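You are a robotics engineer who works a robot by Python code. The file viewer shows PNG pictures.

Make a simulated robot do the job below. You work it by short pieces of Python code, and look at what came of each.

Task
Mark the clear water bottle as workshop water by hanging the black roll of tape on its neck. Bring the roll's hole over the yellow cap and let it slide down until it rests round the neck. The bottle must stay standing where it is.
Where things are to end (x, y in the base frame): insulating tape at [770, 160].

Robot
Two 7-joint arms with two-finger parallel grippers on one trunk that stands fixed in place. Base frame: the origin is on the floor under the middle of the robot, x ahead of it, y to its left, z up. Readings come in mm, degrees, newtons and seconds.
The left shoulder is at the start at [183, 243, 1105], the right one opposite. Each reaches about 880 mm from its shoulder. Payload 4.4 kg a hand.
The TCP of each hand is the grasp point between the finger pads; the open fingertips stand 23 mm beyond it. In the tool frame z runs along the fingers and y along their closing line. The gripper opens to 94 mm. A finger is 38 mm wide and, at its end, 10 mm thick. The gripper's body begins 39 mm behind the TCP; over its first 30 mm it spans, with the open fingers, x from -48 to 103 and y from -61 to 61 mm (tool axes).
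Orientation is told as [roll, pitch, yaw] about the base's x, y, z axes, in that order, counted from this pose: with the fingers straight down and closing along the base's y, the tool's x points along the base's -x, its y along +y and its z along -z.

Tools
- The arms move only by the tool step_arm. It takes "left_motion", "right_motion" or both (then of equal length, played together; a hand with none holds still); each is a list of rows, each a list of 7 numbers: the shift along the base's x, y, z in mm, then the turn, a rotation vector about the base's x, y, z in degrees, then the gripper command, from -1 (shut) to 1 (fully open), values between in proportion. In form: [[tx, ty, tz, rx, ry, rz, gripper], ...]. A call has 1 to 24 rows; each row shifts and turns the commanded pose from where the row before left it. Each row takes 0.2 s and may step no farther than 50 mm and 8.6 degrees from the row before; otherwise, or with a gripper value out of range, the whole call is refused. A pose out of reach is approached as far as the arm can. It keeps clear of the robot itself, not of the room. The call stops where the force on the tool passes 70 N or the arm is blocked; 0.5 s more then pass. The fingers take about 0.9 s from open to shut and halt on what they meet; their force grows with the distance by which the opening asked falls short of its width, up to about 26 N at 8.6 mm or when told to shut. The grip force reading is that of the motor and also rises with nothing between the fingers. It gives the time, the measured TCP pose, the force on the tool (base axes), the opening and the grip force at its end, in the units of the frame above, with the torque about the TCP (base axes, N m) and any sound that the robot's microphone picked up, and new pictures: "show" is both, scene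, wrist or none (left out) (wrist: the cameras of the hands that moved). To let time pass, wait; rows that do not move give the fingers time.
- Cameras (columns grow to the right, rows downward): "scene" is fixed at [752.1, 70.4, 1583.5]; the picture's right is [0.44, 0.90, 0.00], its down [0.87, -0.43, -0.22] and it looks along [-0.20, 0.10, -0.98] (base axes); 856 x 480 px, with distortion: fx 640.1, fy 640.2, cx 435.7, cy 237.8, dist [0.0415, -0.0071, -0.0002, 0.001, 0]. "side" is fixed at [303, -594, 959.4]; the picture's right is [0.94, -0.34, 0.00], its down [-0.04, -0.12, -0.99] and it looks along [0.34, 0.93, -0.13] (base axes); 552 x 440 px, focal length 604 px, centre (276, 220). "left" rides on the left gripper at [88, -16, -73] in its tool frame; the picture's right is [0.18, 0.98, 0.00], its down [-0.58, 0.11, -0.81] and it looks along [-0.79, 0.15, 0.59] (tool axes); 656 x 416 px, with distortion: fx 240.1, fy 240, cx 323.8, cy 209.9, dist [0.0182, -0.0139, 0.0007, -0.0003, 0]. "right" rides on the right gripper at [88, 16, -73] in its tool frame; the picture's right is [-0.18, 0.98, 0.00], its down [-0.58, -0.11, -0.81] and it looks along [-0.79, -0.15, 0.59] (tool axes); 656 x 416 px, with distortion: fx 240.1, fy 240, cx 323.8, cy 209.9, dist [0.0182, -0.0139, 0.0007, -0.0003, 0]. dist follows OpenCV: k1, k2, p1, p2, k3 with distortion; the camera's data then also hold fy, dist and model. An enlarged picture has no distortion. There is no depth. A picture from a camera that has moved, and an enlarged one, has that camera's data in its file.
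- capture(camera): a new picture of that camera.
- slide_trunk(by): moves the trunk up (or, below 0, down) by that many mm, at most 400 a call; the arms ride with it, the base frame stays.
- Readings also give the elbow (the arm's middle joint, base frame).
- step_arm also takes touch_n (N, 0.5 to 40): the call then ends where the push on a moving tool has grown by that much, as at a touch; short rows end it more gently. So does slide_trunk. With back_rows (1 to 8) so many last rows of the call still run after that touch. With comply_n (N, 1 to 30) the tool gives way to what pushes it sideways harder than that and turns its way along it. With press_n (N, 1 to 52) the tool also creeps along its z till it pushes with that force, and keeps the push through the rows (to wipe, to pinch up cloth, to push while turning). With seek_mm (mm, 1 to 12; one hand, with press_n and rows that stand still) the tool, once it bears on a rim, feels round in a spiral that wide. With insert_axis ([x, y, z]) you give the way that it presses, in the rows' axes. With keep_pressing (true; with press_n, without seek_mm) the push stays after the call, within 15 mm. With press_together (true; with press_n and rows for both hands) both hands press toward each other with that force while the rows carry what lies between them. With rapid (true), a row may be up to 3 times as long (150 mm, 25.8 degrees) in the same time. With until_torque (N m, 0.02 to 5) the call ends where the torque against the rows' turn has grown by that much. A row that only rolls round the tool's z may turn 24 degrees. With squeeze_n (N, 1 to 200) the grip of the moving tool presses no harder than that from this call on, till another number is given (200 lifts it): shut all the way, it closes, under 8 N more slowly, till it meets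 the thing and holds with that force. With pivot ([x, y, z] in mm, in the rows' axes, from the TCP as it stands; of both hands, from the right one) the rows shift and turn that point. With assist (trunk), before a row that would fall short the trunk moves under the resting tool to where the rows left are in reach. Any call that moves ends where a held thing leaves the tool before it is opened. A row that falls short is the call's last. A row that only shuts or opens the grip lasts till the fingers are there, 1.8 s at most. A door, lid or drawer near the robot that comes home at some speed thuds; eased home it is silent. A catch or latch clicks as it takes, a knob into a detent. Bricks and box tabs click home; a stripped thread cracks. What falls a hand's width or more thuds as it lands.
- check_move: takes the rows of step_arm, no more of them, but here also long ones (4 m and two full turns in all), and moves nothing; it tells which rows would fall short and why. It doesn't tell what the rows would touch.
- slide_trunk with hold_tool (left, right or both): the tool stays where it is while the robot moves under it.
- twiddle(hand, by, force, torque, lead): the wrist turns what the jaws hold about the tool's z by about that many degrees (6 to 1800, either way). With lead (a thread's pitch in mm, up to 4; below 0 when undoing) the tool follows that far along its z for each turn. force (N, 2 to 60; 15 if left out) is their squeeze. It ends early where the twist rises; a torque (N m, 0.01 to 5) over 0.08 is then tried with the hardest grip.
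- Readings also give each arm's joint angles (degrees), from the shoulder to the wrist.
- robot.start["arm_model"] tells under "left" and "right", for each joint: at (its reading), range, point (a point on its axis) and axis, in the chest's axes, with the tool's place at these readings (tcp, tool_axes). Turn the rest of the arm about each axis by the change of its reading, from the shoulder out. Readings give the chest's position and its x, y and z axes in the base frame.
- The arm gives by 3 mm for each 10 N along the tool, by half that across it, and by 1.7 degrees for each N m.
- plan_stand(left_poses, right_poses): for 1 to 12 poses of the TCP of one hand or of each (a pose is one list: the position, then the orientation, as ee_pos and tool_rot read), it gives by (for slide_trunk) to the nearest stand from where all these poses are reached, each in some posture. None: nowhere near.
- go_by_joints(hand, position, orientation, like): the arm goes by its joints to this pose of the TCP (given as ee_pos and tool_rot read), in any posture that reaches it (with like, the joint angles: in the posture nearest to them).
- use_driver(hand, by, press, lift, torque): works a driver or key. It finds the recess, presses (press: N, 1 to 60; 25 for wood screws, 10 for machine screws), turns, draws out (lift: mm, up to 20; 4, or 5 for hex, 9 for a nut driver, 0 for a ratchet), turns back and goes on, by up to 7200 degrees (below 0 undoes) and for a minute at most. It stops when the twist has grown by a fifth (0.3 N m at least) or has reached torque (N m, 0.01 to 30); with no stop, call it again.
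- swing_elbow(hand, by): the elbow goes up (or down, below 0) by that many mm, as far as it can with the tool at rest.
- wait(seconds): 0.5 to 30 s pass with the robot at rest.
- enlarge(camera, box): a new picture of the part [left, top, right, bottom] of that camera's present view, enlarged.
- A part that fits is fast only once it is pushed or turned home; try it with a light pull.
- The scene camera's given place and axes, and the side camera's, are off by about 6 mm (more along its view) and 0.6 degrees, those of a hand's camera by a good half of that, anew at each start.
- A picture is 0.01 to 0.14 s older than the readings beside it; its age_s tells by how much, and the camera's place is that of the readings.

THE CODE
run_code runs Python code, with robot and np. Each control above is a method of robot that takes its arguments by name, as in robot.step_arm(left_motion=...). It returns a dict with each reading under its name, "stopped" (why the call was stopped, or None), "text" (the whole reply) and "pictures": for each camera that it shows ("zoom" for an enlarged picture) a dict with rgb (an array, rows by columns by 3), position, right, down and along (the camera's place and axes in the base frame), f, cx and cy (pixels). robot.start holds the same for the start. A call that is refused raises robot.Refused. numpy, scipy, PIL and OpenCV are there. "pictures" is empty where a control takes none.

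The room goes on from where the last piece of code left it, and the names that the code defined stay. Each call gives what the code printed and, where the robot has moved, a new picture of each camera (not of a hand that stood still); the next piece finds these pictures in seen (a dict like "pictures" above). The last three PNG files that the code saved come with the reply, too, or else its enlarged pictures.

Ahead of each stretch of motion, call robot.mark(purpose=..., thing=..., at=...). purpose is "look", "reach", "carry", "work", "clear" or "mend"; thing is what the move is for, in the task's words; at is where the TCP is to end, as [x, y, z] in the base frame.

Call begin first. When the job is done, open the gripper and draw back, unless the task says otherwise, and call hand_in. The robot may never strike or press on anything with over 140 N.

Request:
begin()

```text
The code runs in /workdir/runs/start0.
t: 0.0
left_ee_pos: [564.1, 344.6, 963.5]
left_tool_rot: [0.0, 0.0, 0.0]
left_force: [-0.1, 0.1, 0.1]
left_torque: [0.0, 0.01, 0.0]
left_width: 94.0
left_gripper_force: 0.0
left_joint angles: [48.6, 76.9, -8.5, 124.2, 85.5, -107.1, 50.6]
left_elbow: [327.0, 582.2, 1028.2]
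right_ee_pos: [513.1, -136.1, 1038.1]
right_tool_rot: [0.1, -0.1, 0.0]
right_force: [-0.6, 0.0, 0.4]
right_torque: [0.01, 0.02, -0.02]
right_width: 93.8
right_gripper_force: 0.2
right_joint angles: [90.1, 59.2, -38.5, 133.3, -81.8, 111.7, -87.2]
right_elbow: [496.8, -456.2, 1067.0]
trunk travel left (down, up): [-123.0, 266.0]
chest position: [146.1, -0.2, 1114.4]
chest axes: [[0.8922, 0.0, -0.4516], [0.0, 1.0, 0.0], [0.4516, 0.0, 0.8922]]
at 0 s; pictures: scene, right, left, side
```

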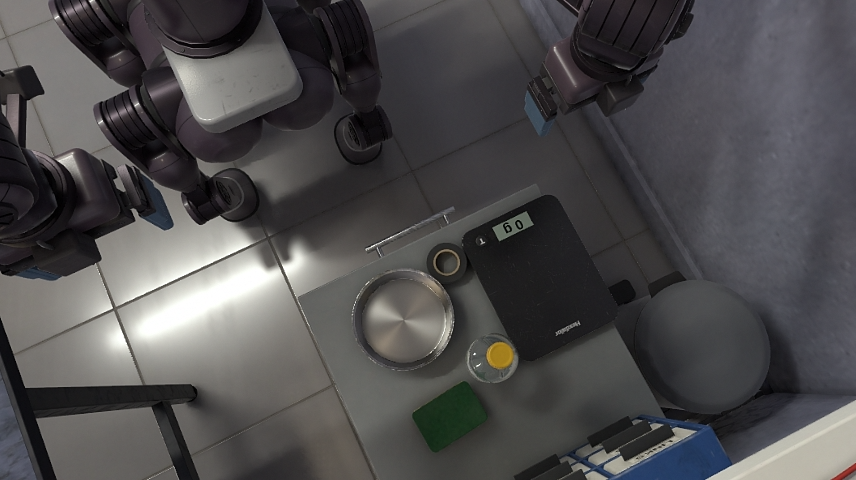

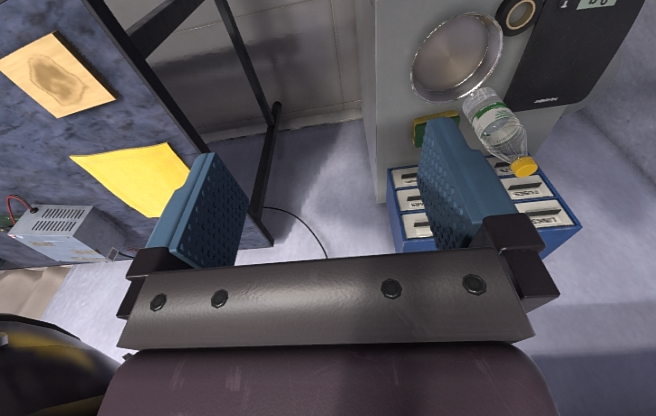

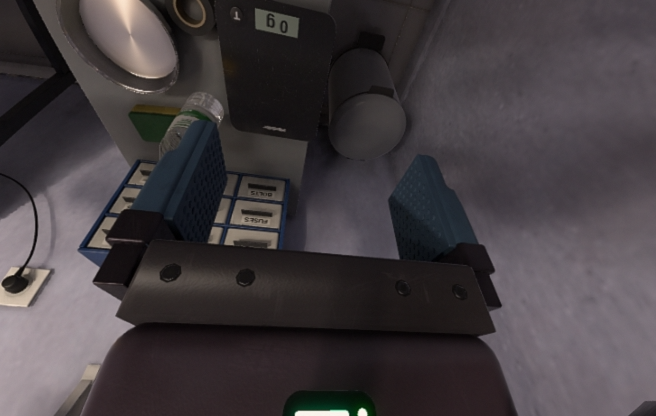

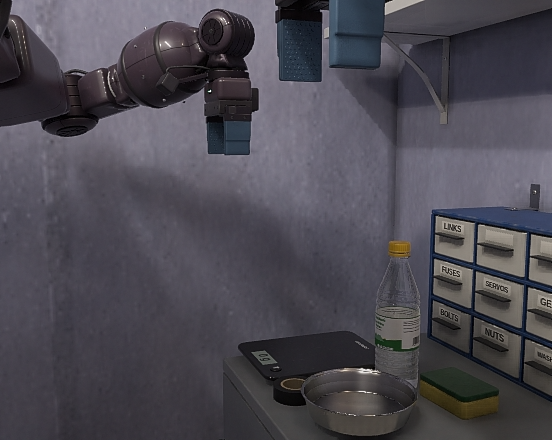

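```python
from PIL import Image
print(robot.start.keys())
for k,p in robot.start['pictures'].items():
    print(k,{a:b for a,b in p.items() if a!='rgb'})
print(robot.start['arm_model'])
z1=robot.enlarge(camera='scene',box=[400,225,500,300])['pictures']['zoom']
z2=robot.enlarge(camera='scene',box=[445,320,545,395])['pictures']['zoom']
z3=robot.enlarge(camera='side',box=[250,350,350,430])['pictures']['zoom']
for z in (z1,z2,z3): print({a:b for a,b in z.items() if a!='rgb'}, z['rgb'].shape)
```

```text
dict_keys(['stopped', 'text', 't', 'left_ee_pos', 'left_tool_rot', 'left_force', 'left_torque', 'left_width', 'left_gripper_force', 'left_joint angles', 'left_elbow', 'right_ee_pos', 'right_tool_rot', 'right_force', 'right_torque', 'right_width', 'right_gripper_force', 'right_joint angles', 'right_elbow', 'trunk travel left (down, up)', 'chest position', 'chest axes', 'pictures', 'arm_model'])
scene {'position': array([ 752.1,   70.4, 1583.5]), 'right': array([0.4423, 0.8969, 0.    ]), 'down': array([ 0.8747, -0.4313, -0.2211]), 'along': array([-0.1983,  0.0978, -0.9753]), 'f': 640.1, 'cx': 435.7, 'cy': 237.8, 'fy': 640.2, 'dist': array([ 0.0415, -0.0071, -0.0002,  0.001 ,  0.    ]), 'model': 'radial', 'age_s': 0.017}
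right {'position': array([ 424.1, -118.7, 1109. ]), 'right': array([ 1.838e-01,  9.830e-01, -7.000e-04]), 'down': array([ 0.5828, -0.1084,  0.8053]), 'along': array([ 0.7915, -0.1485, -0.5928]), 'f': 240.1, 'cx': 323.8, 'cy': 209.9, 'fy': 240.0, 'dist': array([ 0.0182, -0.0139,  0.0007, -0.0003,  0.    ]), 'model': 'radial', 'age_s': 0.022}
left {'position': array([ 475. ,  328.5, 1035.4]), 'right': array([-1.839e-01,  9.830e-01, -8.000e-04]), 'down': array([0.5807, 0.1093, 0.8068]), 'along': array([ 0.7931,  0.1479, -0.5908]), 'f': 240.1, 'cx': 323.8, 'cy': 209.9, 'fy': 240.0, 'dist': array([ 0.0182, -0.0139,  0.0007, -0.0003,  0.    ]), 'model': 'radial', 'age_s': 0.017}
side {'position': array([ 303. , -594. ,  959.4]), 'right': array([ 0.9405, -0.3398,  0.    ]), 'down': array([-0.0442, -0.1223, -0.9915]), 'along': array([ 0.3369,  0.9325, -0.13  ]), 'f': 604.4, 'cx': 276.0, 'cy': 220.0, 'age_s': 0.043}
{'left': {'at': [48.58, 76.95, -8.51, 124.2, 85.54, -107.11, 50.63], 'range': [[-66.0, 170.0], [-23.0, 147.0], [-147.0, 147.0], [2.0, 144.0], [-164.0, 164.0], [-115.0, 115.0], [-172.0, 172.0]], 'point': [[20.0, 170.8, 0.0], [36.4, 242.6, 7.1], [78.8, 346.4, 0.0], [201.6, 580.1, 2.7], [269.9, 517.8, 71.1], [365.9, 344.2, 197.2], [390.7, 344.2, 148.1]], 'axis': [[0.0, -0.9553, -0.2955], [0.6616, -0.2216, 0.7164], [-0.3777, -0.9238, 0.063], [0.5429, -0.276, -0.7932], [-0.4081, 0.7387, -0.5364], [-0.6895, -0.6345, -0.3492], [-0.4518, 0.0, 0.8921]], 'slides': [False, False, False, False, False, False, False], 'tcp': [439.1, 344.2, 52.7], 'tool_axes': [[-0.8921, -0.0003, -0.4518], [-0.0002, 1.0, -0.0002], [0.4518, 0.0, -0.8921]]}, 'right': {'at': [90.13, 59.21, -38.46, 133.29, -81.81, 111.69, -87.16], 'range': [[-66.0, 170.0], [-23.0, 147.0], [-147.0, 147.0], [2.0, 144.0],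 [-164.0, 164.0], [-115.0, 115.0], [-172.0, 172.0]], 'point': [[20.0, -170.8, 0.0], [41.9, -238.3, 20.9], [125.3, -310.1, 43.3], [333.1, -456.2, 115.0], [336.3, -353.7, 167.1], [287.5, -135.6, 239.7], [312.3, -135.6, 190.6]], 'axis': [[0.0, -0.9553, 0.2955], [0.0023, -0.2955, -0.9553], [0.7429, -0.639, 0.1995], [-0.5256, -0.3723, 0.7649], [-0.2078, 0.9281, 0.309], [-0.8914, -0.0496, -0.4505], [0.4511, -0.0001, -0.8925]], 'slides': [False, False, False, False, False, False, False], 'tcp': [360.5, -135.6, 95.1], 'tool_axes': [[-0.8925, 0.0, -0.4511], [0.0001, 1.0, -0.0001], [0.4511, -0.0001, -0.8925]]}}
{'position': array([ 752.1,   70.4, 1583.5]), 'right': array([0.4423, 0.8969, 0.    ]), 'down': array([ 0.8747, -0.4313, -0.2211]), 'along': array([-0.1983,  0.0978, -0.9753]), 'f': 4091.7, 'cx': 336.8, 'cy': 81.5, 'age_s': 0.017} (479, 856, 3)
{'position': array([ 752.1,   70.4, 1583.5]), 'right': array([0.4423, 0.8969, 0.    ]), 'down': array([ 0.8747, -0.4313, -0.2211]), 'along': array([-0.1983,  0.0978, -0.9753]), 'f': 4100.6, 'cx': 49.2, 'cy': -525.3, 'age_s': 0.017} (479, 856, 3)
{'position': array([ 303. , -594. ,  959.4]), 'right': array([ 0.9405, -0.3398,  0.    ]), 'down': array([-0.0442, -0.1223, -0.9915]), 'along': array([ 0.3369,  0.9325, -0.13  ]), 'f': 3324.4, 'cx': 144.0, 'cy': -715.0, 'age_s': 0.043} (440, 552, 3)
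at 0 s; pictures: 002_zoom.png, 003_zoom.png, 004_zoom.png
```

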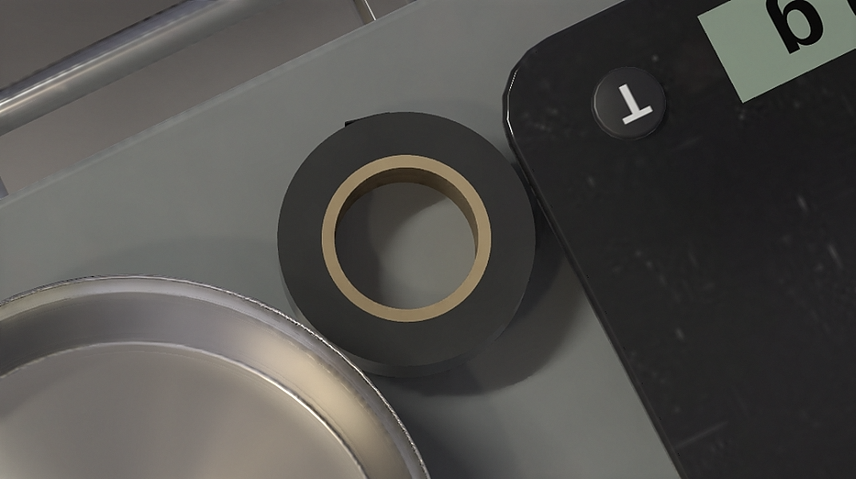

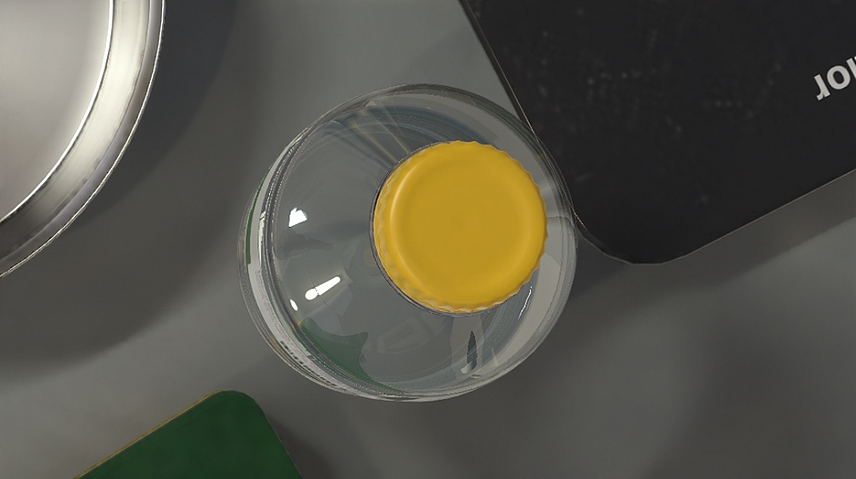

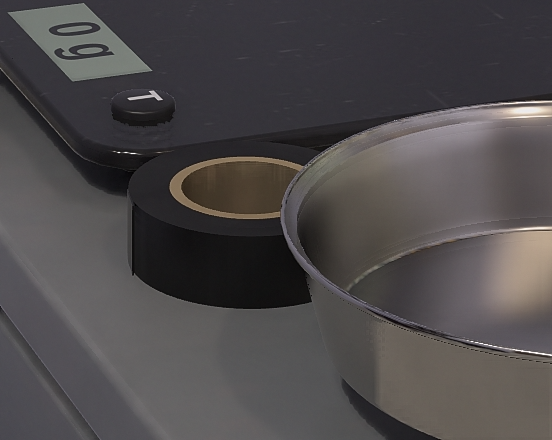

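```python
z4=robot.enlarge(camera='side',box=[350,225,450,305])['pictures']['zoom']
z5=robot.enlarge(camera='right',box=[440,0,600,190])['pictures']['zoom']
z6=robot.enlarge(camera='left',box=[120,0,280,140])['pictures']['zoom']
for z in (z4,z5,z6): print({a:b for a,b in z.items() if a!='rgb'}, z['rgb'].shape)
```

```text
{'position': array([ 303. , -594. ,  959.4]), 'right': array([ 0.9405, -0.3398,  0.    ]), 'down': array([-0.0442, -0.1223, -0.9915]), 'along': array([ 0.3369,  0.9325, -0.13  ]), 'f': 3324.4, 'cx': -406.0, 'cy': -27.5, 'age_s': 0.043} (440, 552, 3)
{'position': array([ 424.1, -118.7, 1109. ]), 'right': array([ 1.838e-01,  9.830e-01, -7.000e-04]), 'down': array([ 0.5828, -0.1084,  0.8053]), 'along': array([ 0.7915, -0.1485, -0.5928]), 'f': 509.4, 'cx': -97.1, 'cy': 460.1, 'age_s': 0.022} (418, 656, 3)
{'position': array([ 475. ,  328.5, 1035.4]), 'right': array([-1.839e-01,  9.830e-01, -8.000e-04]), 'down': array([0.5807, 0.1093, 0.8068]), 'along': array([ 0.7931,  0.1479, -0.5908]), 'f': 709.1, 'cx': 694.3, 'cy': 623.7, 'age_s': 0.017} (418, 656, 3)
at 0 s; pictures: 005_zoom.png, 006_zoom.png, 007_zoom.png
```

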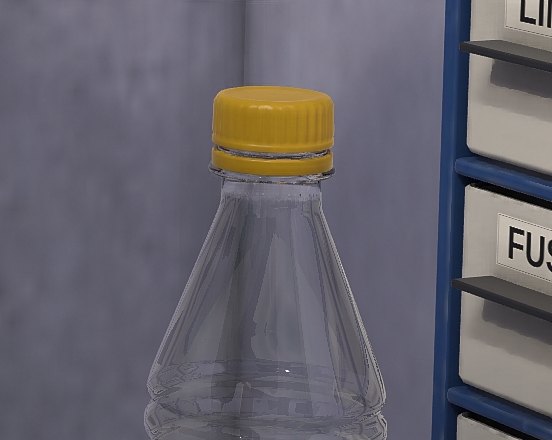

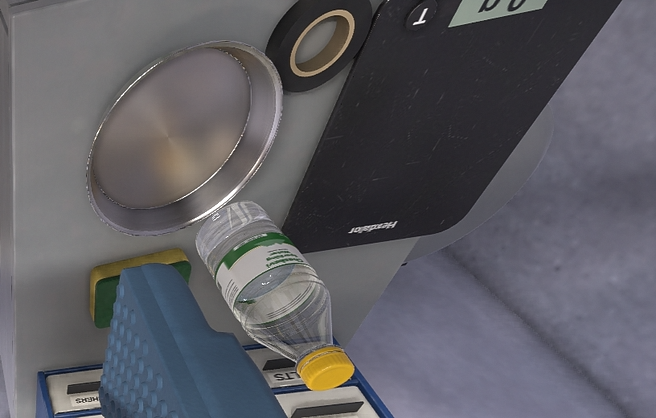

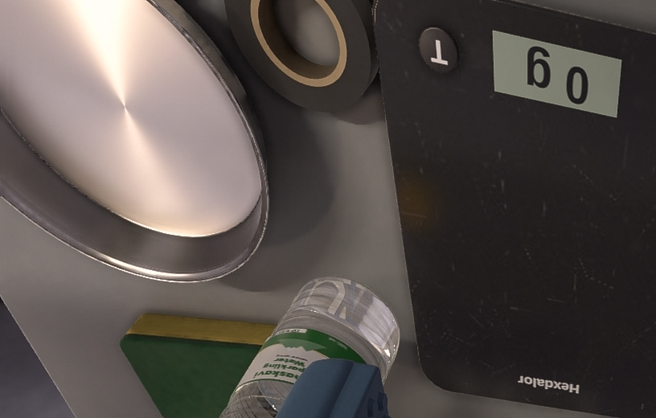

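```python
import cv2
from scipy.optimize import least_squares
from scipy.spatial.transform import Rotation as Rot
def ray(p,u,v):
    if 'dist' in p:
        K=np.array([[p['f'],0,p['cx']],[0,p.get('fy',p['f']),p['cy']],[0,0,1]])
        x,y=cv2.undistortPoints(np.array([[[u,v]]],float),K,p['dist'])[0,0]
    else:
        x=(u-p['cx'])/p['f'];y=(v-p['cy'])/p['f']
    d=p['along']+x*p['right']+y*p['down']
    return p['position'],d/np.linalg.norm(d)
def proj(p,P):
    P=np.atleast_2d(P)-p['position']
    c=np.stack([P@p['right'],P@p['down'],P@p['along']],1)
    if 'dist' in p:
        K=np.array([[p['f'],0,p['cx']],[0,p.get('fy',p['f']),p['cy']],[0,0,1]])
        return cv2.projectPoints(c,np.zeros(3),np.zeros(3),K,p['dist'])[0][:,0]
    return np.stack([p['cx']+p['f']*c[:,0]/c[:,2],p['cy']+p['f']*c[:,1]/c[:,2]],1)
def tri(obs):
    A=np.zeros((3,3));b=np.zeros(3);rs=[ray(*o) for o in obs]
    for o,d in rs:
        M=np.eye(3)-np.outer(d,d);A+=M;b+=M@o
    P=np.linalg.solve(A,b)
    return P.round(1),[round(float(np.linalg.norm(np.cross(P-o,d))),1) for o,d in rs]
def onz(p,u,v,z):
    o,d=ray(p,u,v);return o+d*(z-o[2])/d[2]
np.set_printoptions(suppress=True,precision=2)
print('tape',tri([(z1,406.5,238.5),(z3,243,187.5)]),tri([(z1,406.5,238.5),(z3,243,187.5),(z5,322,43),(z6,299,27)]))
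print('tape wrists',tri([(z5,322,43),(z6,299,27)]))
print('T',tri([(z1,634,104),(z3,143,97)]),tri([(z1,634,104),(z3,143,97),(z5,422,17),(z6,439,53)]),tri([(z5,422,17),(z6,439,53)]))
print('cap',tri([(z2,465,222),(z4,274,94)]),tri([(z2,465,222),(z4,274,94),(z5,329,373)]))
```

```text
tape (array([600.7, 163.6, 620.3]), [2.8, 2.8]) (array([603.6, 167.4, 622.1]), [5.8, 4.2, 4.3, 3.9])
tape wrists (array([604.8, 170.1, 626.3]), [1.3, 1.3])
T (array([596.1, 227.1, 622.1]), [3.1, 3.1]) (array([599.4, 230.4, 624.8]), [6.2, 4.9, 4.4, 5.2]) (array([601.1, 232.6, 629.8]), [2.1, 2.1])
cap (array([758.8, 152.4, 815.3]), [2.5, 2.5]) (array([759.1, 153.7, 817.1]), [2.5, 3.6, 2.9])
at 0 s; pictures: none, as the robot has not moved
```

```python
z7=robot.enlarge(camera='scene',box=[330,200,560,380])['pictures']['zoom']
z8=robot.enlarge(camera='side',box=[225,300,435,440])['pictures']['zoom']
z9=robot.enlarge(camera='side',box=[170,70,290,170])['pictures']['zoom']
for z in (z7,z8,z9): print({a:b for a,b in z.items() if a in('f','cx','cy')}, z['rgb'].shape)
```

```text
{'f': 1706.6, 'cx': 403.5, 'cy': 100.7} (479, 856, 3)
{'f': 1588.8, 'cx': 134.1, 'cy': -138.3} (440, 552, 3)
{'f': 2659.6, 'cx': 478.4, 'cy': 660.0} (440, 552, 3)
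at 0 s; pictures: 008_zoom.png, 009_zoom.png, 010_zoom.png
```

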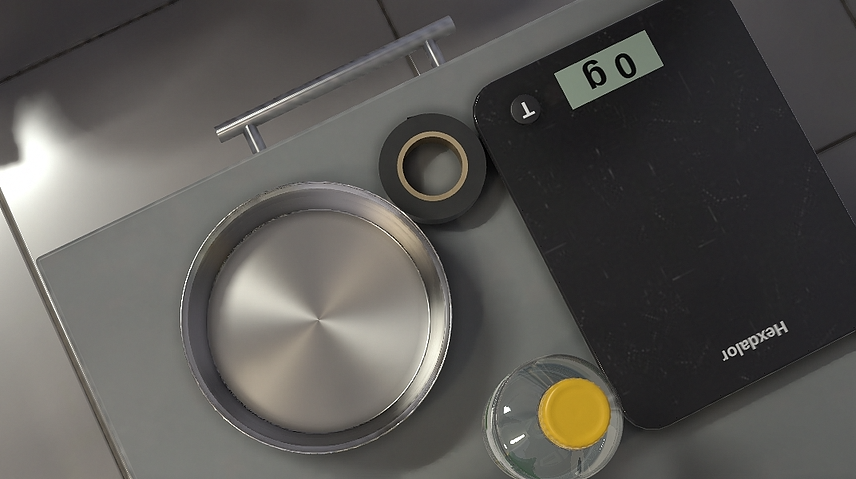

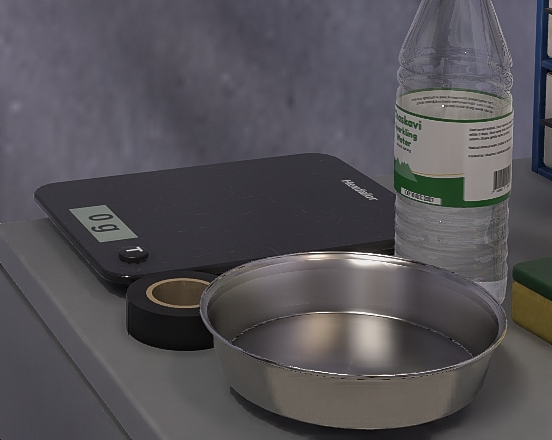

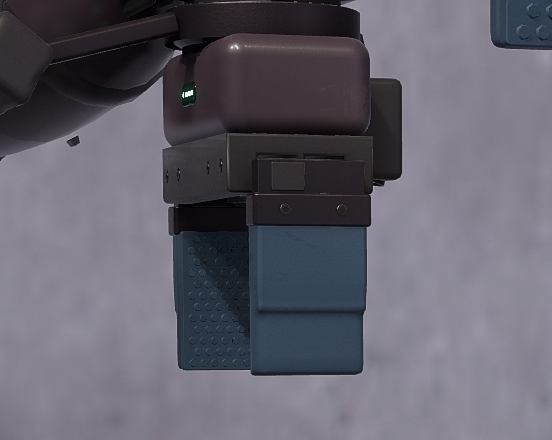

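```python
R0=np.diag([-1.,1,-1])
def toolR(rot): return Rot.from_euler('xyz',rot,degrees=True).as_matrix()@R0
S=robot.start
def fing(pos,rot,w):
    R=toolR(rot);out={}
    for s in(-1,1):
        for x in(-19,19):
            for t in(0,10):
                out[(x,s,t)]=np.array(pos)+R@np.array([x,s*(w/2+t),23])
    return out
FL=fing(S['left_ee_pos'],S['left_tool_rot'],94);FR=fing(S['right_ee_pos'],S['right_tool_rot'],94)
za=robot.enlarge(camera='scene',box=[500,70,620,145])['pictures']['zoom']
zb=robot.enlarge(camera='scene',box=[0,160,200,290])['pictures']['zoom']
zc=robot.enlarge(camera='side',box=[265,0,395,100])['pictures']['zoom']
def ov(p,pts,name,sc=1):
    im=np.ascontiguousarray(p['rgb']).copy()
    if sc!=1: im=cv2.resize(im,None,fx=sc,fy=sc,interpolation=cv2.INTER_CUBIC)
    for q in proj(p,np.array(pts)):
        if abs(q).max()<3000: cv2.circle(im,tuple(int(round(a)) for a in q*sc),1,(255,0,0),-1)
    if name: Image.fromarray(im).save(name)
    return im
a=ov(za,list(FL.values()),'a.png');b=ov(zb,list(FR.values()),'b.png')
Image.fromarray(np.hstack([ov(z9,list(FL.values()),None),ov(zc,list(FR.values()),None)])).save('c.png')
for n,p,F in(('za',za,FL),('zb',zb,FR),('z9',z9,FL),('zc',zc,FR)):
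    print(n,{k:proj(p,v)[0].round(0).tolist() for k,v in F.items()})
```

```text
za {(-19, -1, 0): [410.0, 448.0], (-19, -1, 10): [358.0, 473.0], (19, -1, 0): [302.0, 258.0], (19, -1, 10): [250.0, 282.0], (-19, 1, 0): [899.0, 216.0], (-19, 1, 10): [950.0, 192.0], (19, 1, 0): [787.0, 31.0], (19, 1, 10): [838.0, 7.0]}
zb {(-19, -1, 0): [261.0, 463.0], (-19, -1, 10): [221.0, 481.0], (19, -1, 0): [210.0, 325.0], (19, -1, 10): [171.0, 343.0], (-19, 1, 0): [625.0, 295.0], (-19, 1, 10): [663.0, 277.0], (19, 1, 0): [570.0, 161.0], (19, 1, 10): [608.0, 144.0]}
z9 {(-19, -1, 0): [365.0, 366.0], (-19, -1, 10): [374.0, 366.0], (19, -1, 0): [260.0, 367.0], (19, -1, 10): [267.0, 367.0], (-19, 1, 0): [291.0, 361.0], (-19, 1, 10): [284.0, 361.0], (19, 1, 0): [194.0, 362.0], (19, 1, 10): [188.0, 361.0]}
zc {(-19, -1, 0): [476.0, 280.0], (-19, -1, 10): [505.0, 273.0], (19, -1, 0): [281.0, 271.0], (19, -1, 10): [306.0, 264.0], (-19, 1, 0): [255.0, 330.0], (-19, 1, 10): [236.0, 335.0], (19, 1, 0): [87.0, 324.0], (19, 1, 10): [70.0, 329.0]}
at 0 s; pictures: a.png, b.png, c.png
```

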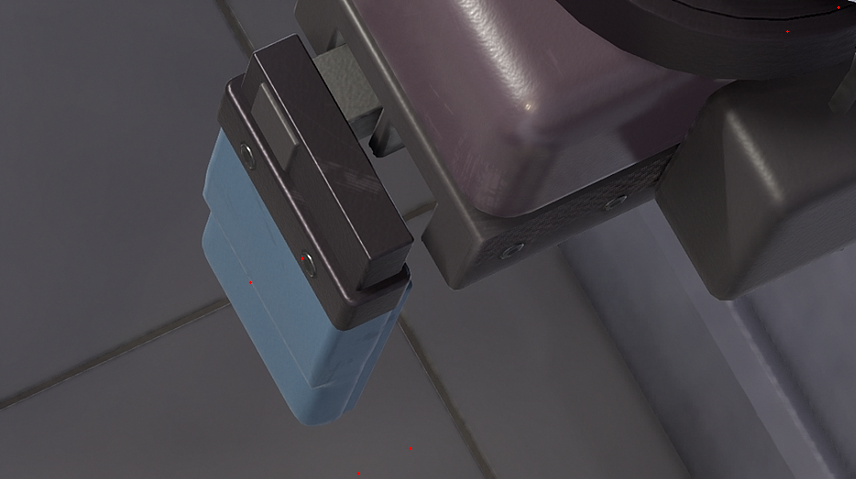

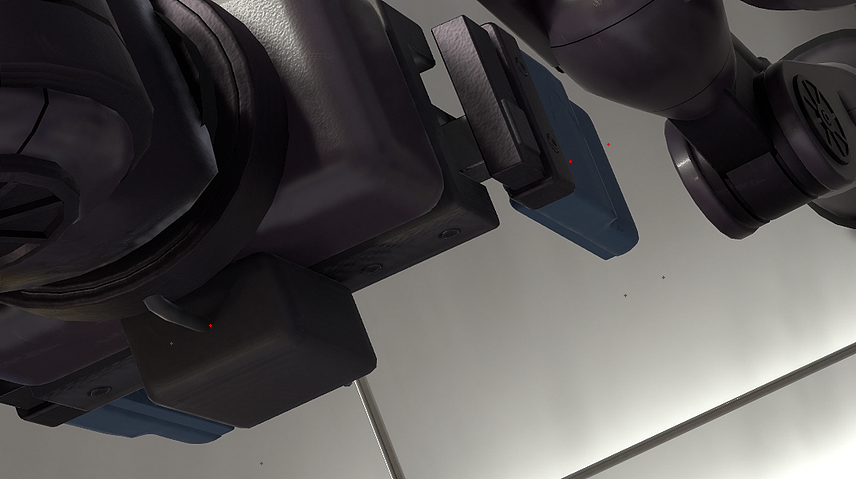

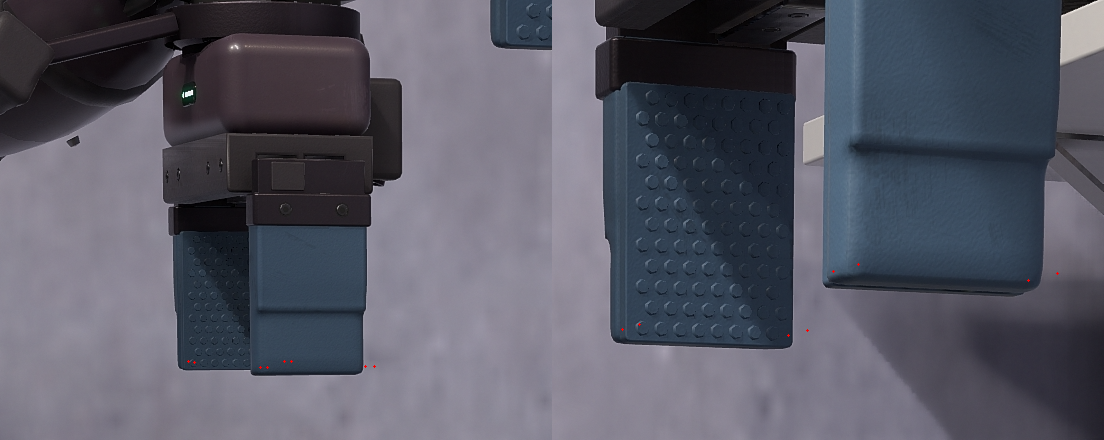

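```python
def corr(p,c):
    q=dict(p);R=Rot.from_rotvec(c[3:],degrees=True).as_matrix()
    q['position']=p['position']+c[:3]
    for k in('right','down','along'):q[k]=R@p[k]
    return q
obs={'A':[(0,z1,698,15),(1,z3,72,81),(2,z6,493,31)],
'B':[(0,z1,743,102),(1,z3,152,70),(2,z6,494,91),(3,z5,449,27)],
'C':[(0,z7,664,66),(1,z3,84,3),(2,z6,617,117),(3,z5,542,9)],
'D':[(0,z7,644,30),(1,z3,8,12),(2,z6,622,60)],
'pan':[(0,z7,319,320),(2,z6,126,105),(3,z5,167,137)],
'H':[(0,z7,783,328),(2,z6,575,389),(3,z5,393,224),(1,z8,348,182)],
'tape':[(0,z1,406.5,238.5),(1,z3,243,187.5),(3,z5,322,43.5)],
'cap':[(0,z2,465,222),(1,z4,274,94),(3,z5,329,373)]}
known=[(0,za,FL[(19,-1,10)],199,240),(0,za,FL[(-19,-1,10)],304,431),(0,zb,FR[(-19,1,10)],641,247),(0,zb,FR[(19,1,10)],587,113),(0,zb,FR[(-19,-1,10)],200,446),
(1,z9,FL[(-19,-1,10)],364,374),(1,z9,FL[(19,1,10)],178,369),(1,zc,FR[(19,1,10)],58,343),(1,zc,FR[(-19,-1,10)],490,288)]
names=list(obs)
def res(x):
    C=x[:24].reshape(4,6);P=x[24:].reshape(-1,3);r=[]
    for i,n in enumerate(names):
        for c,p,u,v in obs[n]: r+=list((proj(corr(p,C[c]),P[i])[0]-[u,v])/1.5)
    for c,p,X,u,v in known: r+=list((proj(corr(p,C[c]),X)[0]-[u,v])/3)
    for c in range(4):
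        k=1 if c<2 else .6
        r+=list(C[c,:3]/(4*k))+list(C[c,3:]/(.4*k))
    return np.array(r)
x0=np.r_[np.zeros(24),np.concatenate([tri([o[1:] for o in obs[n]])[0] for n in names])]
sol=least_squares(res,x0);C=sol.x[:24].reshape(4,6);P=dict(zip(names,sol.x[24:].reshape(-1,3)))
print(C,P,sol.cost,abs(sol.fun).max())
cov=np.linalg.inv(sol.jac.T@sol.jac);print(np.sqrt(np.diag(cov))[24:].reshape(-1,3)[-2:])
def circ(pts):
    pts=np.array(pts)[:,:2];A=np.c_[2*pts,np.ones(len(pts))];s=np.linalg.lstsq(A,(pts**2).sum(1),rcond=None)[0]
    r=np.sqrt(s[2]+s[0]**2+s[1]**2);return s[:2],round(r,2),round(np.std(np.linalg.norm(pts-s[:2],axis=1)),2)
Z7=corr(z7,C[0]);Z8=corr(z8,C[1]);Z1=corr(z1,C[0]);Z3=corr(z3,C[1])
for z in(635,640,645,650):
    print(z,circ([onz(Z7,u,v,z) for u,v in[(180,316),(316,181),(452,316),(316,454)]]),circ([onz(Z8,u,v,z) for u,v in[(200,306),(340,251),(507,322),(370,379)]]))
zt=P['tape'][2]
print('OD',circ([onz(Z1,u,v,zt) for u,v in[(277,238),(406,112),(536,238),(406,366)]]),'ID',circ([onz(Z1,u,v,zt) for u,v in[(335,238),(406,168),(478,238),(406,309)]]))
print('scale edge',[onz(Z7,u,v,622) for u,v in[(474,110),(484,150),(540,262),(620,410)]])
d=Z3['position']-P['tape'];d[2]=0;d/=np.linalg.norm(d)
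print([ (h,proj(Z3,P['tape']+30.7*d-[0,0,h])) for h in(0,18,19,20)])
sc=corr(S['pictures']['scene'],C[0]);sd=corr(S['pictures']['side'],C[1])
print('cabinet',tri([(sc,709,425),(sd,432,210)]))
print('shelf',[onz(sc,u,v,1170) for u,v in[(690,480),(856,400)]], onz(corr(zc,C[1]),252,165,1150))
```

```text
[[ 7.44 -1.01  3.92  0.31 -0.34 -0.1 ]
 [ 1.15 -1.05  1.89  0.07 -0.02 -0.12]
 [-0.52  2.04 -0.05  0.13  0.03  0.1 ]
 [ 1.55 -1.05  0.43 -0.33 -0.18 -0.11]] {'A': array([592.76, 258.44, 618.02]), 'B': array([616.71, 258.24, 618.23]), 'C': array([617.04, 318.45, 617.74]), 'D': array([592.99, 318.24, 617.88]), 'pan': array([660.75,  72.37, 609.31]), 'H': array([781.77, 306.23, 617.6 ]), 'tape': array([610.24, 170.17, 618.42]), 'cap': array([768.72, 157.24, 816.23])} 12.776686509584307 1.8591009900735778
[[1.13 1.   1.33]
 [0.66 0.52 1.08]]
635 (array([659.78,  72.55]), np.float64(75.61), np.float64(0.02)) (array([668.32,  85.87]), np.float64(77.3), np.float64(1.04))
640 (array([660.3 ,  72.53]), np.float64(75.21), np.float64(0.02)) (array([662.73,  75.44]), np.float64(76.11), np.float64(1.03))
645 (array([660.82,  72.51]), np.float64(74.81), np.float64(0.02)) (array([657.15,  65.  ]), np.float64(74.93), np.float64(1.01))
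650 (array([661.35,  72.5 ]), np.float64(74.42), np.float64(0.02)) (array([651.57,  54.57]), np.float64(73.74), np.float64(0.99))
OD (array([610.56, 170.03]), np.float64(31.11), np.float64(0.06)) ID (array([610.59, 170.01]), np.float64(17.22), np.float64(0.01))
scale edge [array([592.25, 205.91, 622.  ]), array([615.84, 200.42, 622.  ]), array([687.67, 199.61, 622.  ]), array([781.01, 201.57, 622.  ])]
[(0, array([[244.66, 236.8 ]])), (18, array([[244.39, 305.39]])), (19, array([[244.38, 309.19]])), (20, array([[244.36, 312.99]]))]
cabinet (array([939. , 327.2, 838.7]), [0.1, 0.1])
shelf [array([ 881.8 ,  185.58, 1170.  ]), array([ 886.13,  302.63, 1170.  ])] [ 783.14  459.5  1150.  ]
at 0 s; pictures: none, as the robot has not moved
```

```python
def path(p0,ctrl,rot0,rot1,n,g0,g1=None,rot_end=1.0):
    g1=g0 if g1 is None else g1
    pts=[np.array(p0,float)]+[np.array(c,float) for c in ctrl]
    def bez(t):
        q=pts
        while len(q)>1:q=[a*(1-t)+b*t for a,b in zip(q,q[1:])]
        return q[0]
    T=np.linspace(0,1,400);B=np.array([bez(t) for t in T]);L=np.r_[0,np.cumsum(np.linalg.norm(np.diff(B,axis=0),axis=1))];L/=L[-1]
    v=np.minimum(1,np.minimum(np.arange(1,n+1),np.arange(n,0,-1))/3.);s=np.r_[0,np.cumsum(v)]/v.sum()
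    Pp=np.array([bez(np.interp(a,L,T)) for a in s])
    rv=Rot.from_matrix(toolR(rot1)@toolR(rot0).T).as_rotvec(degrees=True);sr=np.minimum(1,s/rot_end)
    return [[*map(float,Pp[i+1]-Pp[i]),*map(float,rv*(sr[i+1]-sr[i])),float(g0+(g1-g0)*s[i+1])] for i in range(n)]
g_open=78/47-1
rows1=path(S['left_ee_pos'],[[610.5,170,880],[610.5,170,695]],S['left_tool_rot'],[0,0,-85],14,1,g_open)
print(np.array(rows1))
print(robot.check_move(left_motion=rows1+[[0,0,-69,0,0,0,g_open],[0,0,230,0,0,0,-1],[158,-13,0,0,0,0,-1],[0,0,-55,0,0,0,-1],[0,0,70,0,0,0,1]])['text'])
```

```text
[[  2.22  -8.35  -4.1    0.     0.    -2.36   0.99]
 [  4.37 -16.44  -8.76   0.     0.    -4.72   0.97]
 [  6.34 -23.87 -14.61   0.     0.    -7.08   0.94]
 [  6.03 -22.68 -16.51   0.     0.    -7.08   0.91]
 [  5.63 -21.17 -18.53   0.     0.    -7.08   0.89]
 [  5.13 -19.3  -20.6    0.     0.    -7.08   0.86]
 [  4.53 -17.06 -22.61   0.     0.    -7.08   0.83]
 [  3.85 -14.5  -24.45   0.     0.    -7.08   0.8 ]
 [  3.12 -11.72 -26.     0.     0.    -7.08   0.77]
 [  2.36  -8.87 -27.18   0.     0.    -7.08   0.74]
 [  1.61  -6.08 -27.99   0.     0.    -7.08   0.72]
 [  0.92  -3.46 -28.47   0.     0.    -7.08   0.69]
 [  0.26  -0.98 -19.11   0.     0.    -4.72   0.67]
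 [  0.03  -0.12  -9.57   0.     0.    -2.36   0.66]]
every row is in reach
at 0 s; pictures: scene, side
```

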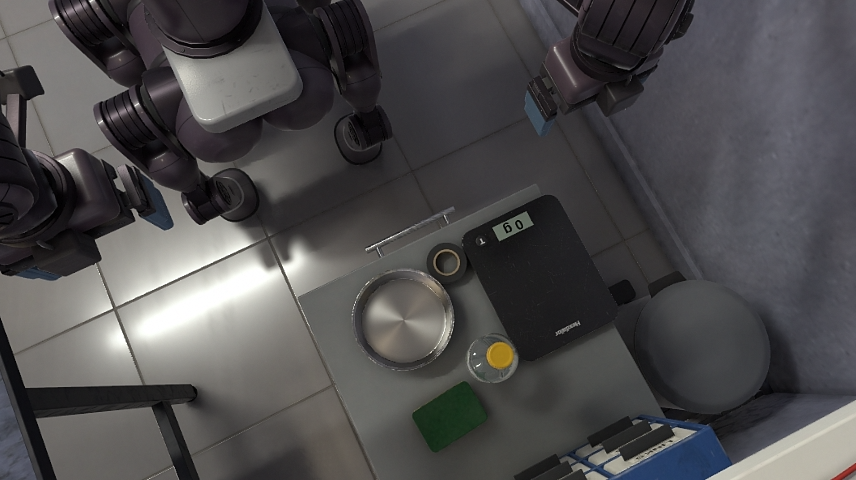

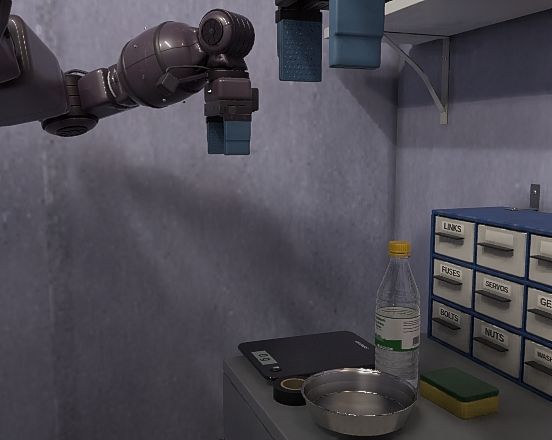

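```python
zr0=robot.enlarge(camera='right',box=[470,135,580,205])['pictures']['zoom']
robot.mark(purpose='reach',thing='black roll of tape',at=[610.5,170,626])
r1=robot.step_arm(left_motion=rows1,show='both');print(r1['text'])
w1=robot.enlarge(camera='left',box=[190,10,410,190])['pictures']['zoom']
s1=robot.enlarge(camera='side',box=[220,300,370,420])['pictures']['zoom']
```

```text
t: 3.2
left_ee_pos: [608.6, 172.5, 694.3]
left_tool_rot: [-0.1, 0.1, -85.1]
left_force: [-0.3, 0.2, -0.4]
left_torque: [0.0, -0.01, -0.01]
left_width: 78.9
left_gripper_force: 0.0
left_joint angles: [64.7, 52.1, -58.4, 103.7, 57.8, -82.2, -22.7]
left_elbow: [425.3, 459.6, 917.7]
right_ee_pos: [513.2, -136.2, 1038.0]
right_tool_rot: [0.1, -0.1, 0.0]
right_force: [-0.2, 0.1, 0.2]
right_torque: [-0.01, 0.06, 0.02]
right_width: 93.8
right_gripper_force: 0.0
right_joint angles: [90.0, 59.2, -38.5, 133.3, -81.9, 111.6, -87.2]
right_elbow: [495.2, -457.7, 1066.1]
left joints allow a turn about the tool's z of: [160.0, -250.0]
trunk travel left (down, up): [-123.0, 266.0]
chest position: [145.9, -0.3, 1114.8]
chest axes: [[0.8928, 0.0001, -0.4504], [0.0, 1.0, 0.0001], [0.4504, -0.0001, 0.8928]]
at 3 s; pictures: scene, left, side, 016_zoom.png, 018_zoom.png, 019_zoom.png
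```

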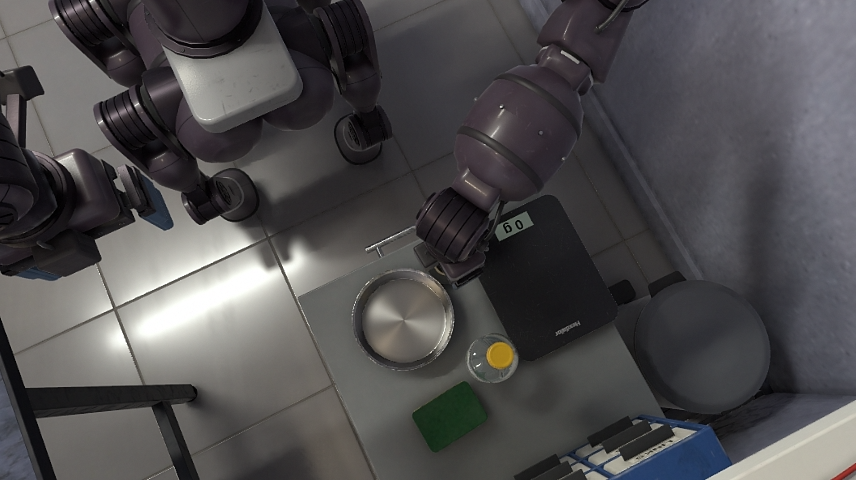

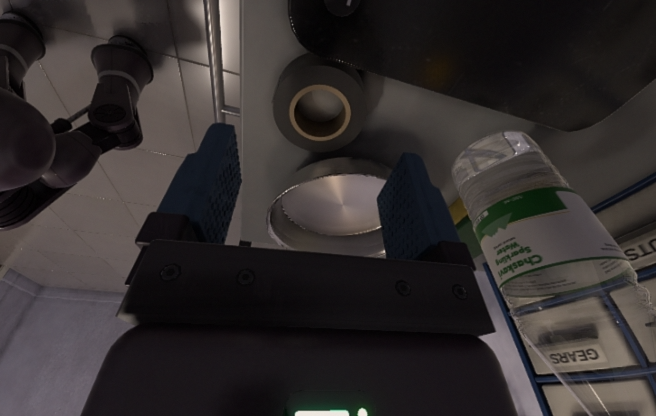

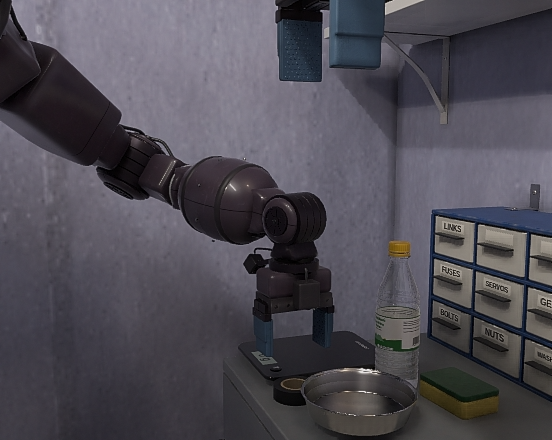

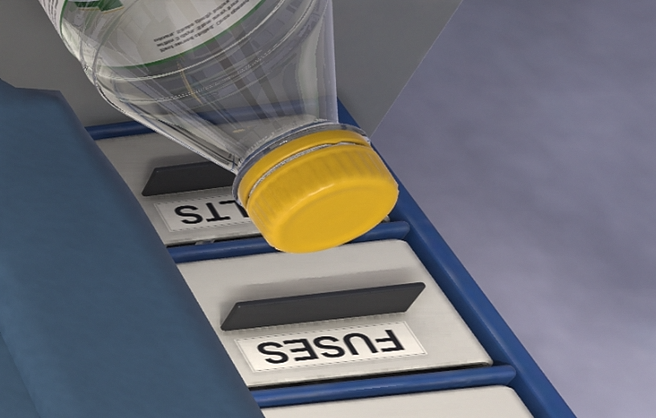

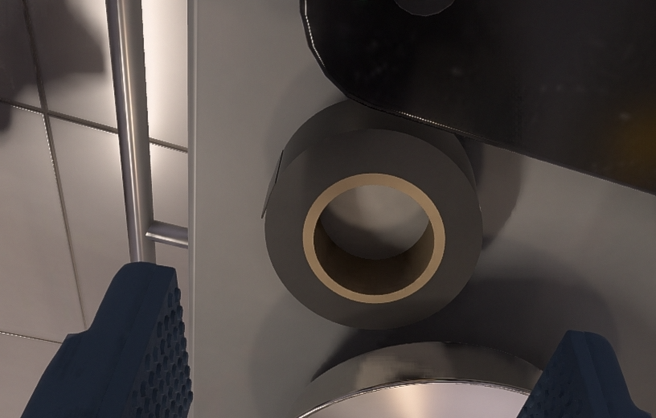

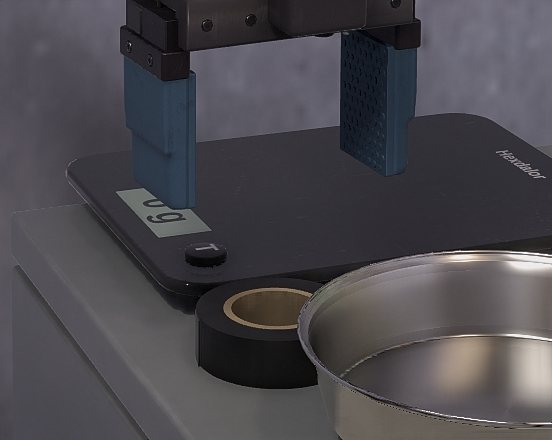

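```python
c=robot.capture(camera='left');print(c['text']);print(c['pictures']['left']['position'],w1['position'],r1['pictures']['left']['position'])
# wrist-camera correction kept in tool axes
RL0=toolR(S['left_tool_rot']);cw_t=np.r_[RL0.T@C[2,:3],RL0.T@C[2,3:]]
def corrw(p,rot,cw=None):
    cw=cw_t if cw is None else cw
    R=toolR(rot);return corr(p,np.r_[R@cw[:3],R@cw[3:]])
W1=corrw(w1,r1['left_tool_rot'])
for W in(w1,W1):
  for z in(616,618.4,621):
    print(z,circ([onz(W,u,v,z) for u,v in[(303,238),(374,173),(445,238),(374,303)]]))
print('scene core',circ([onz(Z1,u,v,zt) for u,v in[(321.5,238),(406,154.5),(491.5,238),(406,322.5)]]))
F1=fing(r1['left_ee_pos'],r1['left_tool_rot'],r1['left_width'])
ov(W1,list(F1.values()),'a.png',1.5);ov(corr(s1,C[1]),list(F1.values()),'b.png',2)
print([onz(W1,u,v,618.4) for u,v in[(420,120),(650,192)]])
```

```text
taken
[583.6 257.8 765.5] [583.6 257.8 765.5] [583.6 257.8 765.5]
616 (array([606.24, 166.23]), np.float64(20.82), np.float64(0.02))
618.4 (array([605.88, 167.7 ]), np.float64(20.48), np.float64(0.02))
621 (array([605.48, 169.3 ]), np.float64(20.12), np.float64(0.02))
616 (array([608.73, 167.12]), np.float64(20.81), np.float64(0.02))
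618.4 (array([608.36, 168.59]), np.float64(20.47), np.float64(0.02))
621 (array([607.95, 170.18]), np.float64(20.11), np.float64(0.02))
scene core (array([610.56, 170.02]), np.float64(20.5), np.float64(0.04))
[array([610.6, 203.6, 618.4]), array([675.59, 203.18, 618.4 ])]
at 3 s; pictures: a.png, b.png
```

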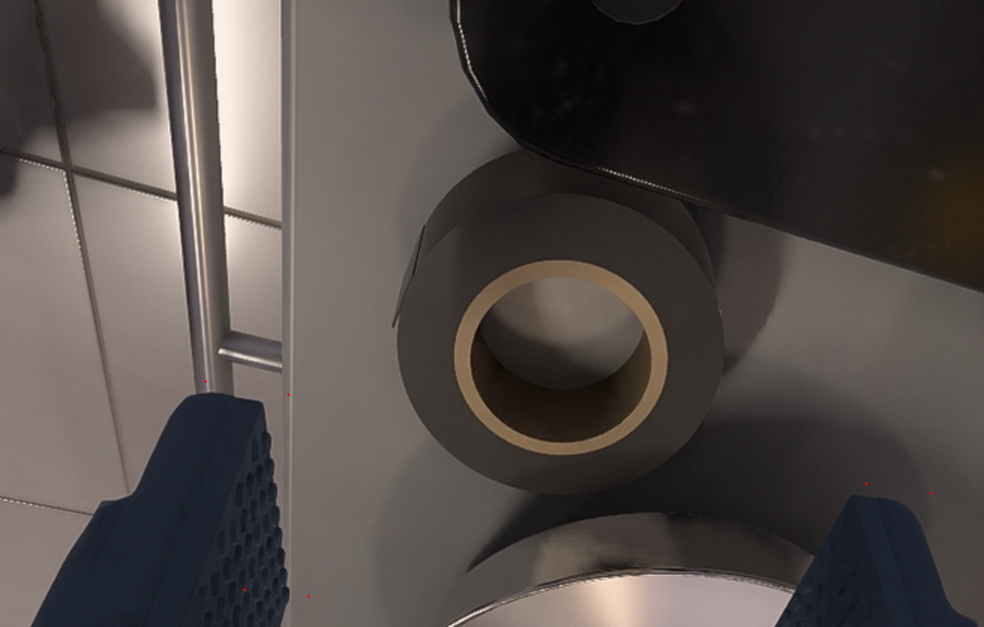

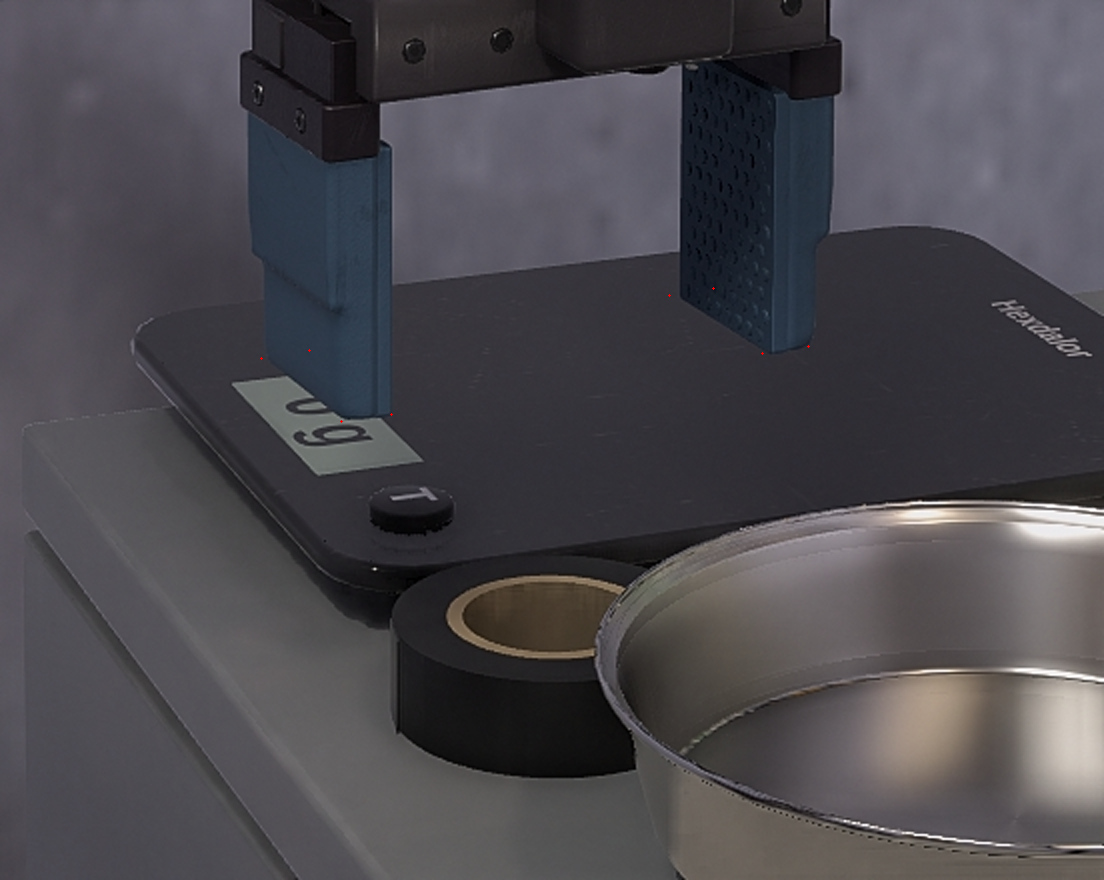

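```python
rows2=path(r1['left_ee_pos'],[[610.3,170,675],[610.3,170,626]],r1['left_tool_rot'],[0,0,-85],7,g_open)
r2=robot.step_arm(left_motion=rows2,show='both');print(r2['text'])
w2=robot.enlarge(camera='left',box=[190,90,440,260])['pictures']['zoom']
s2=robot.enlarge(camera='side',box=[240,345,350,425])['pictures']['zoom']
```

```text
t: 5.0
left_ee_pos: [611.1, 168.1, 626.3]
left_tool_rot: [-0.2, -0.1, -84.9]
left_force: [-0.3, -0.1, -0.4]
left_torque: [-0.01, -0.02, 0.0]
left_width: 78.9
left_gripper_force: 0.1
left_joint angles: [62.2, 47.1, -61.1, 94.4, 53.4, -76.2, -25.7]
left_elbow: [424.0, 440.0, 890.8]
right_ee_pos: [513.1, -136.0, 1038.1]
right_tool_rot: [0.1, -0.1, 0.0]
right_force: [0.2, -0.8, -0.7]
right_torque: [-0.04, 0.0, 0.04]
right_width: 93.8
right_gripper_force: 0.1
right_joint angles: [90.0, 59.2, -38.5, 133.3, -81.9, 111.6, -87.2]
right_elbow: [495.2, -457.7, 1066.1]
left joints allow a turn about the tool's z of: [160.0, -250.0]
trunk travel left (down, up): [-123.0, 266.0]
chest position: [145.8, -0.2, 1114.8]
chest axes: [[0.8929, 0.0, -0.4503], [0.0, 1.0, 0.0], [0.4503, 0.0, 0.8929]]
at 5 s; pictures: scene, left, side, 023_zoom.png, 024_zoom.png
```

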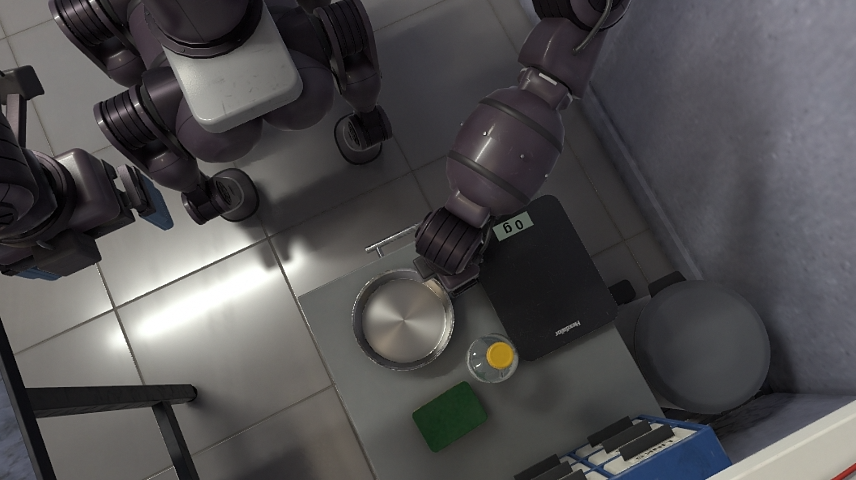

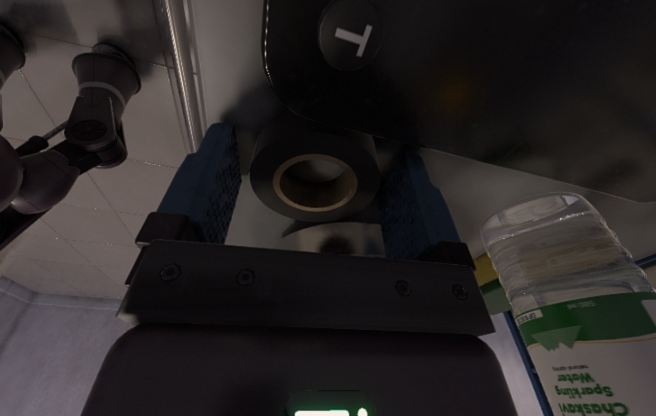

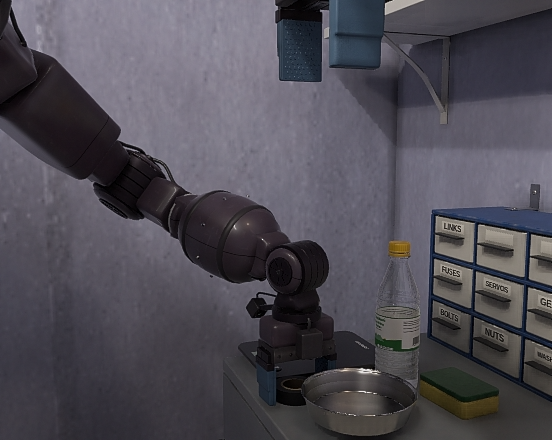

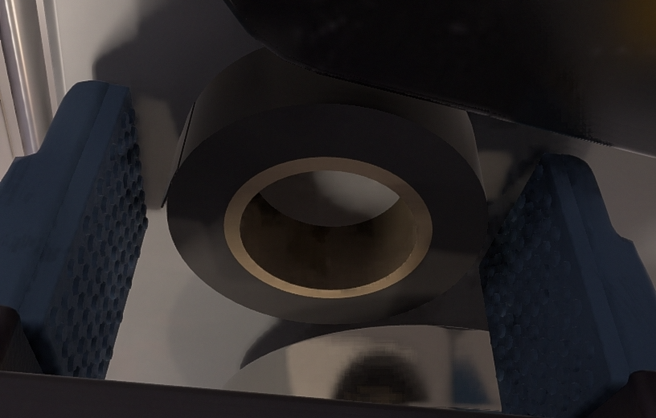

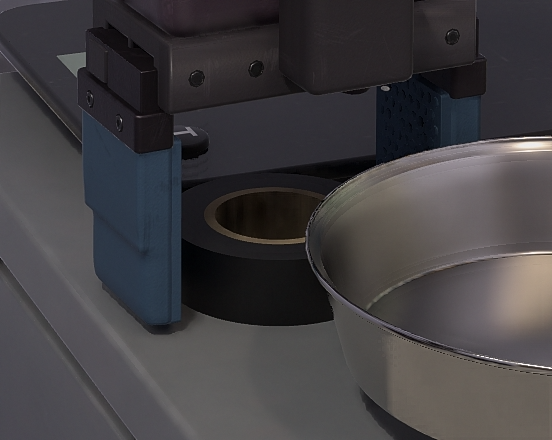

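```python
r3=robot.step_arm(left_motion=[[0,0,0,0,0,0,-1]],squeeze_n=20,show='both');print(r3['text'])
w3=robot.enlarge(camera='left',box=[225,110,405,240])['pictures']['zoom']
s3=robot.enlarge(camera='side',box=[240,345,350,425])['pictures']['zoom']
```

```text
t: 6.3
left_ee_pos: [611.1, 168.1, 626.3]
left_tool_rot: [-0.2, -0.1, -84.9]
left_force: [0.4, 0.2, 0.4]
left_mean force: [-0.16, -0.17, -0.21]
left_torque: [0.01, -0.01, -0.01]
left_width: 60.7
left_gripper_force: 18.0
left_joint angles: [62.2, 47.1, -61.1, 94.4, 53.4, -76.2, -25.7]
left_elbow: [416.6, 440.1, 890.0]
right_ee_pos: [513.1, -136.1, 1038.1]
right_tool_rot: [0.1, -0.1, 0.0]
right_force: [-0.6, 0.1, 0.5]
right_mean force: [0.21, 0.12, -0.01]
right_torque: [0.0, -0.01, 0.0]
right_width: 93.8
right_gripper_force: 0.1
right_joint angles: [90.0, 59.2, -38.5, 133.2, -81.9, 111.6, -87.2]
right_elbow: [495.2, -457.7, 1066.1]
left joints allow a turn about the tool's z of: [160.0, -250.0]
trunk travel left (down, up): [-123.0, 266.0]
chest position: [145.8, -0.2, 1114.9]
chest axes: [[0.8929, 0.0, -0.4502], [0.0, 1.0, 0.0], [0.4502, 0.0, 0.8929]]
at 6 s; pictures: scene, left, side, 027_zoom.png, 028_zoom.png
```

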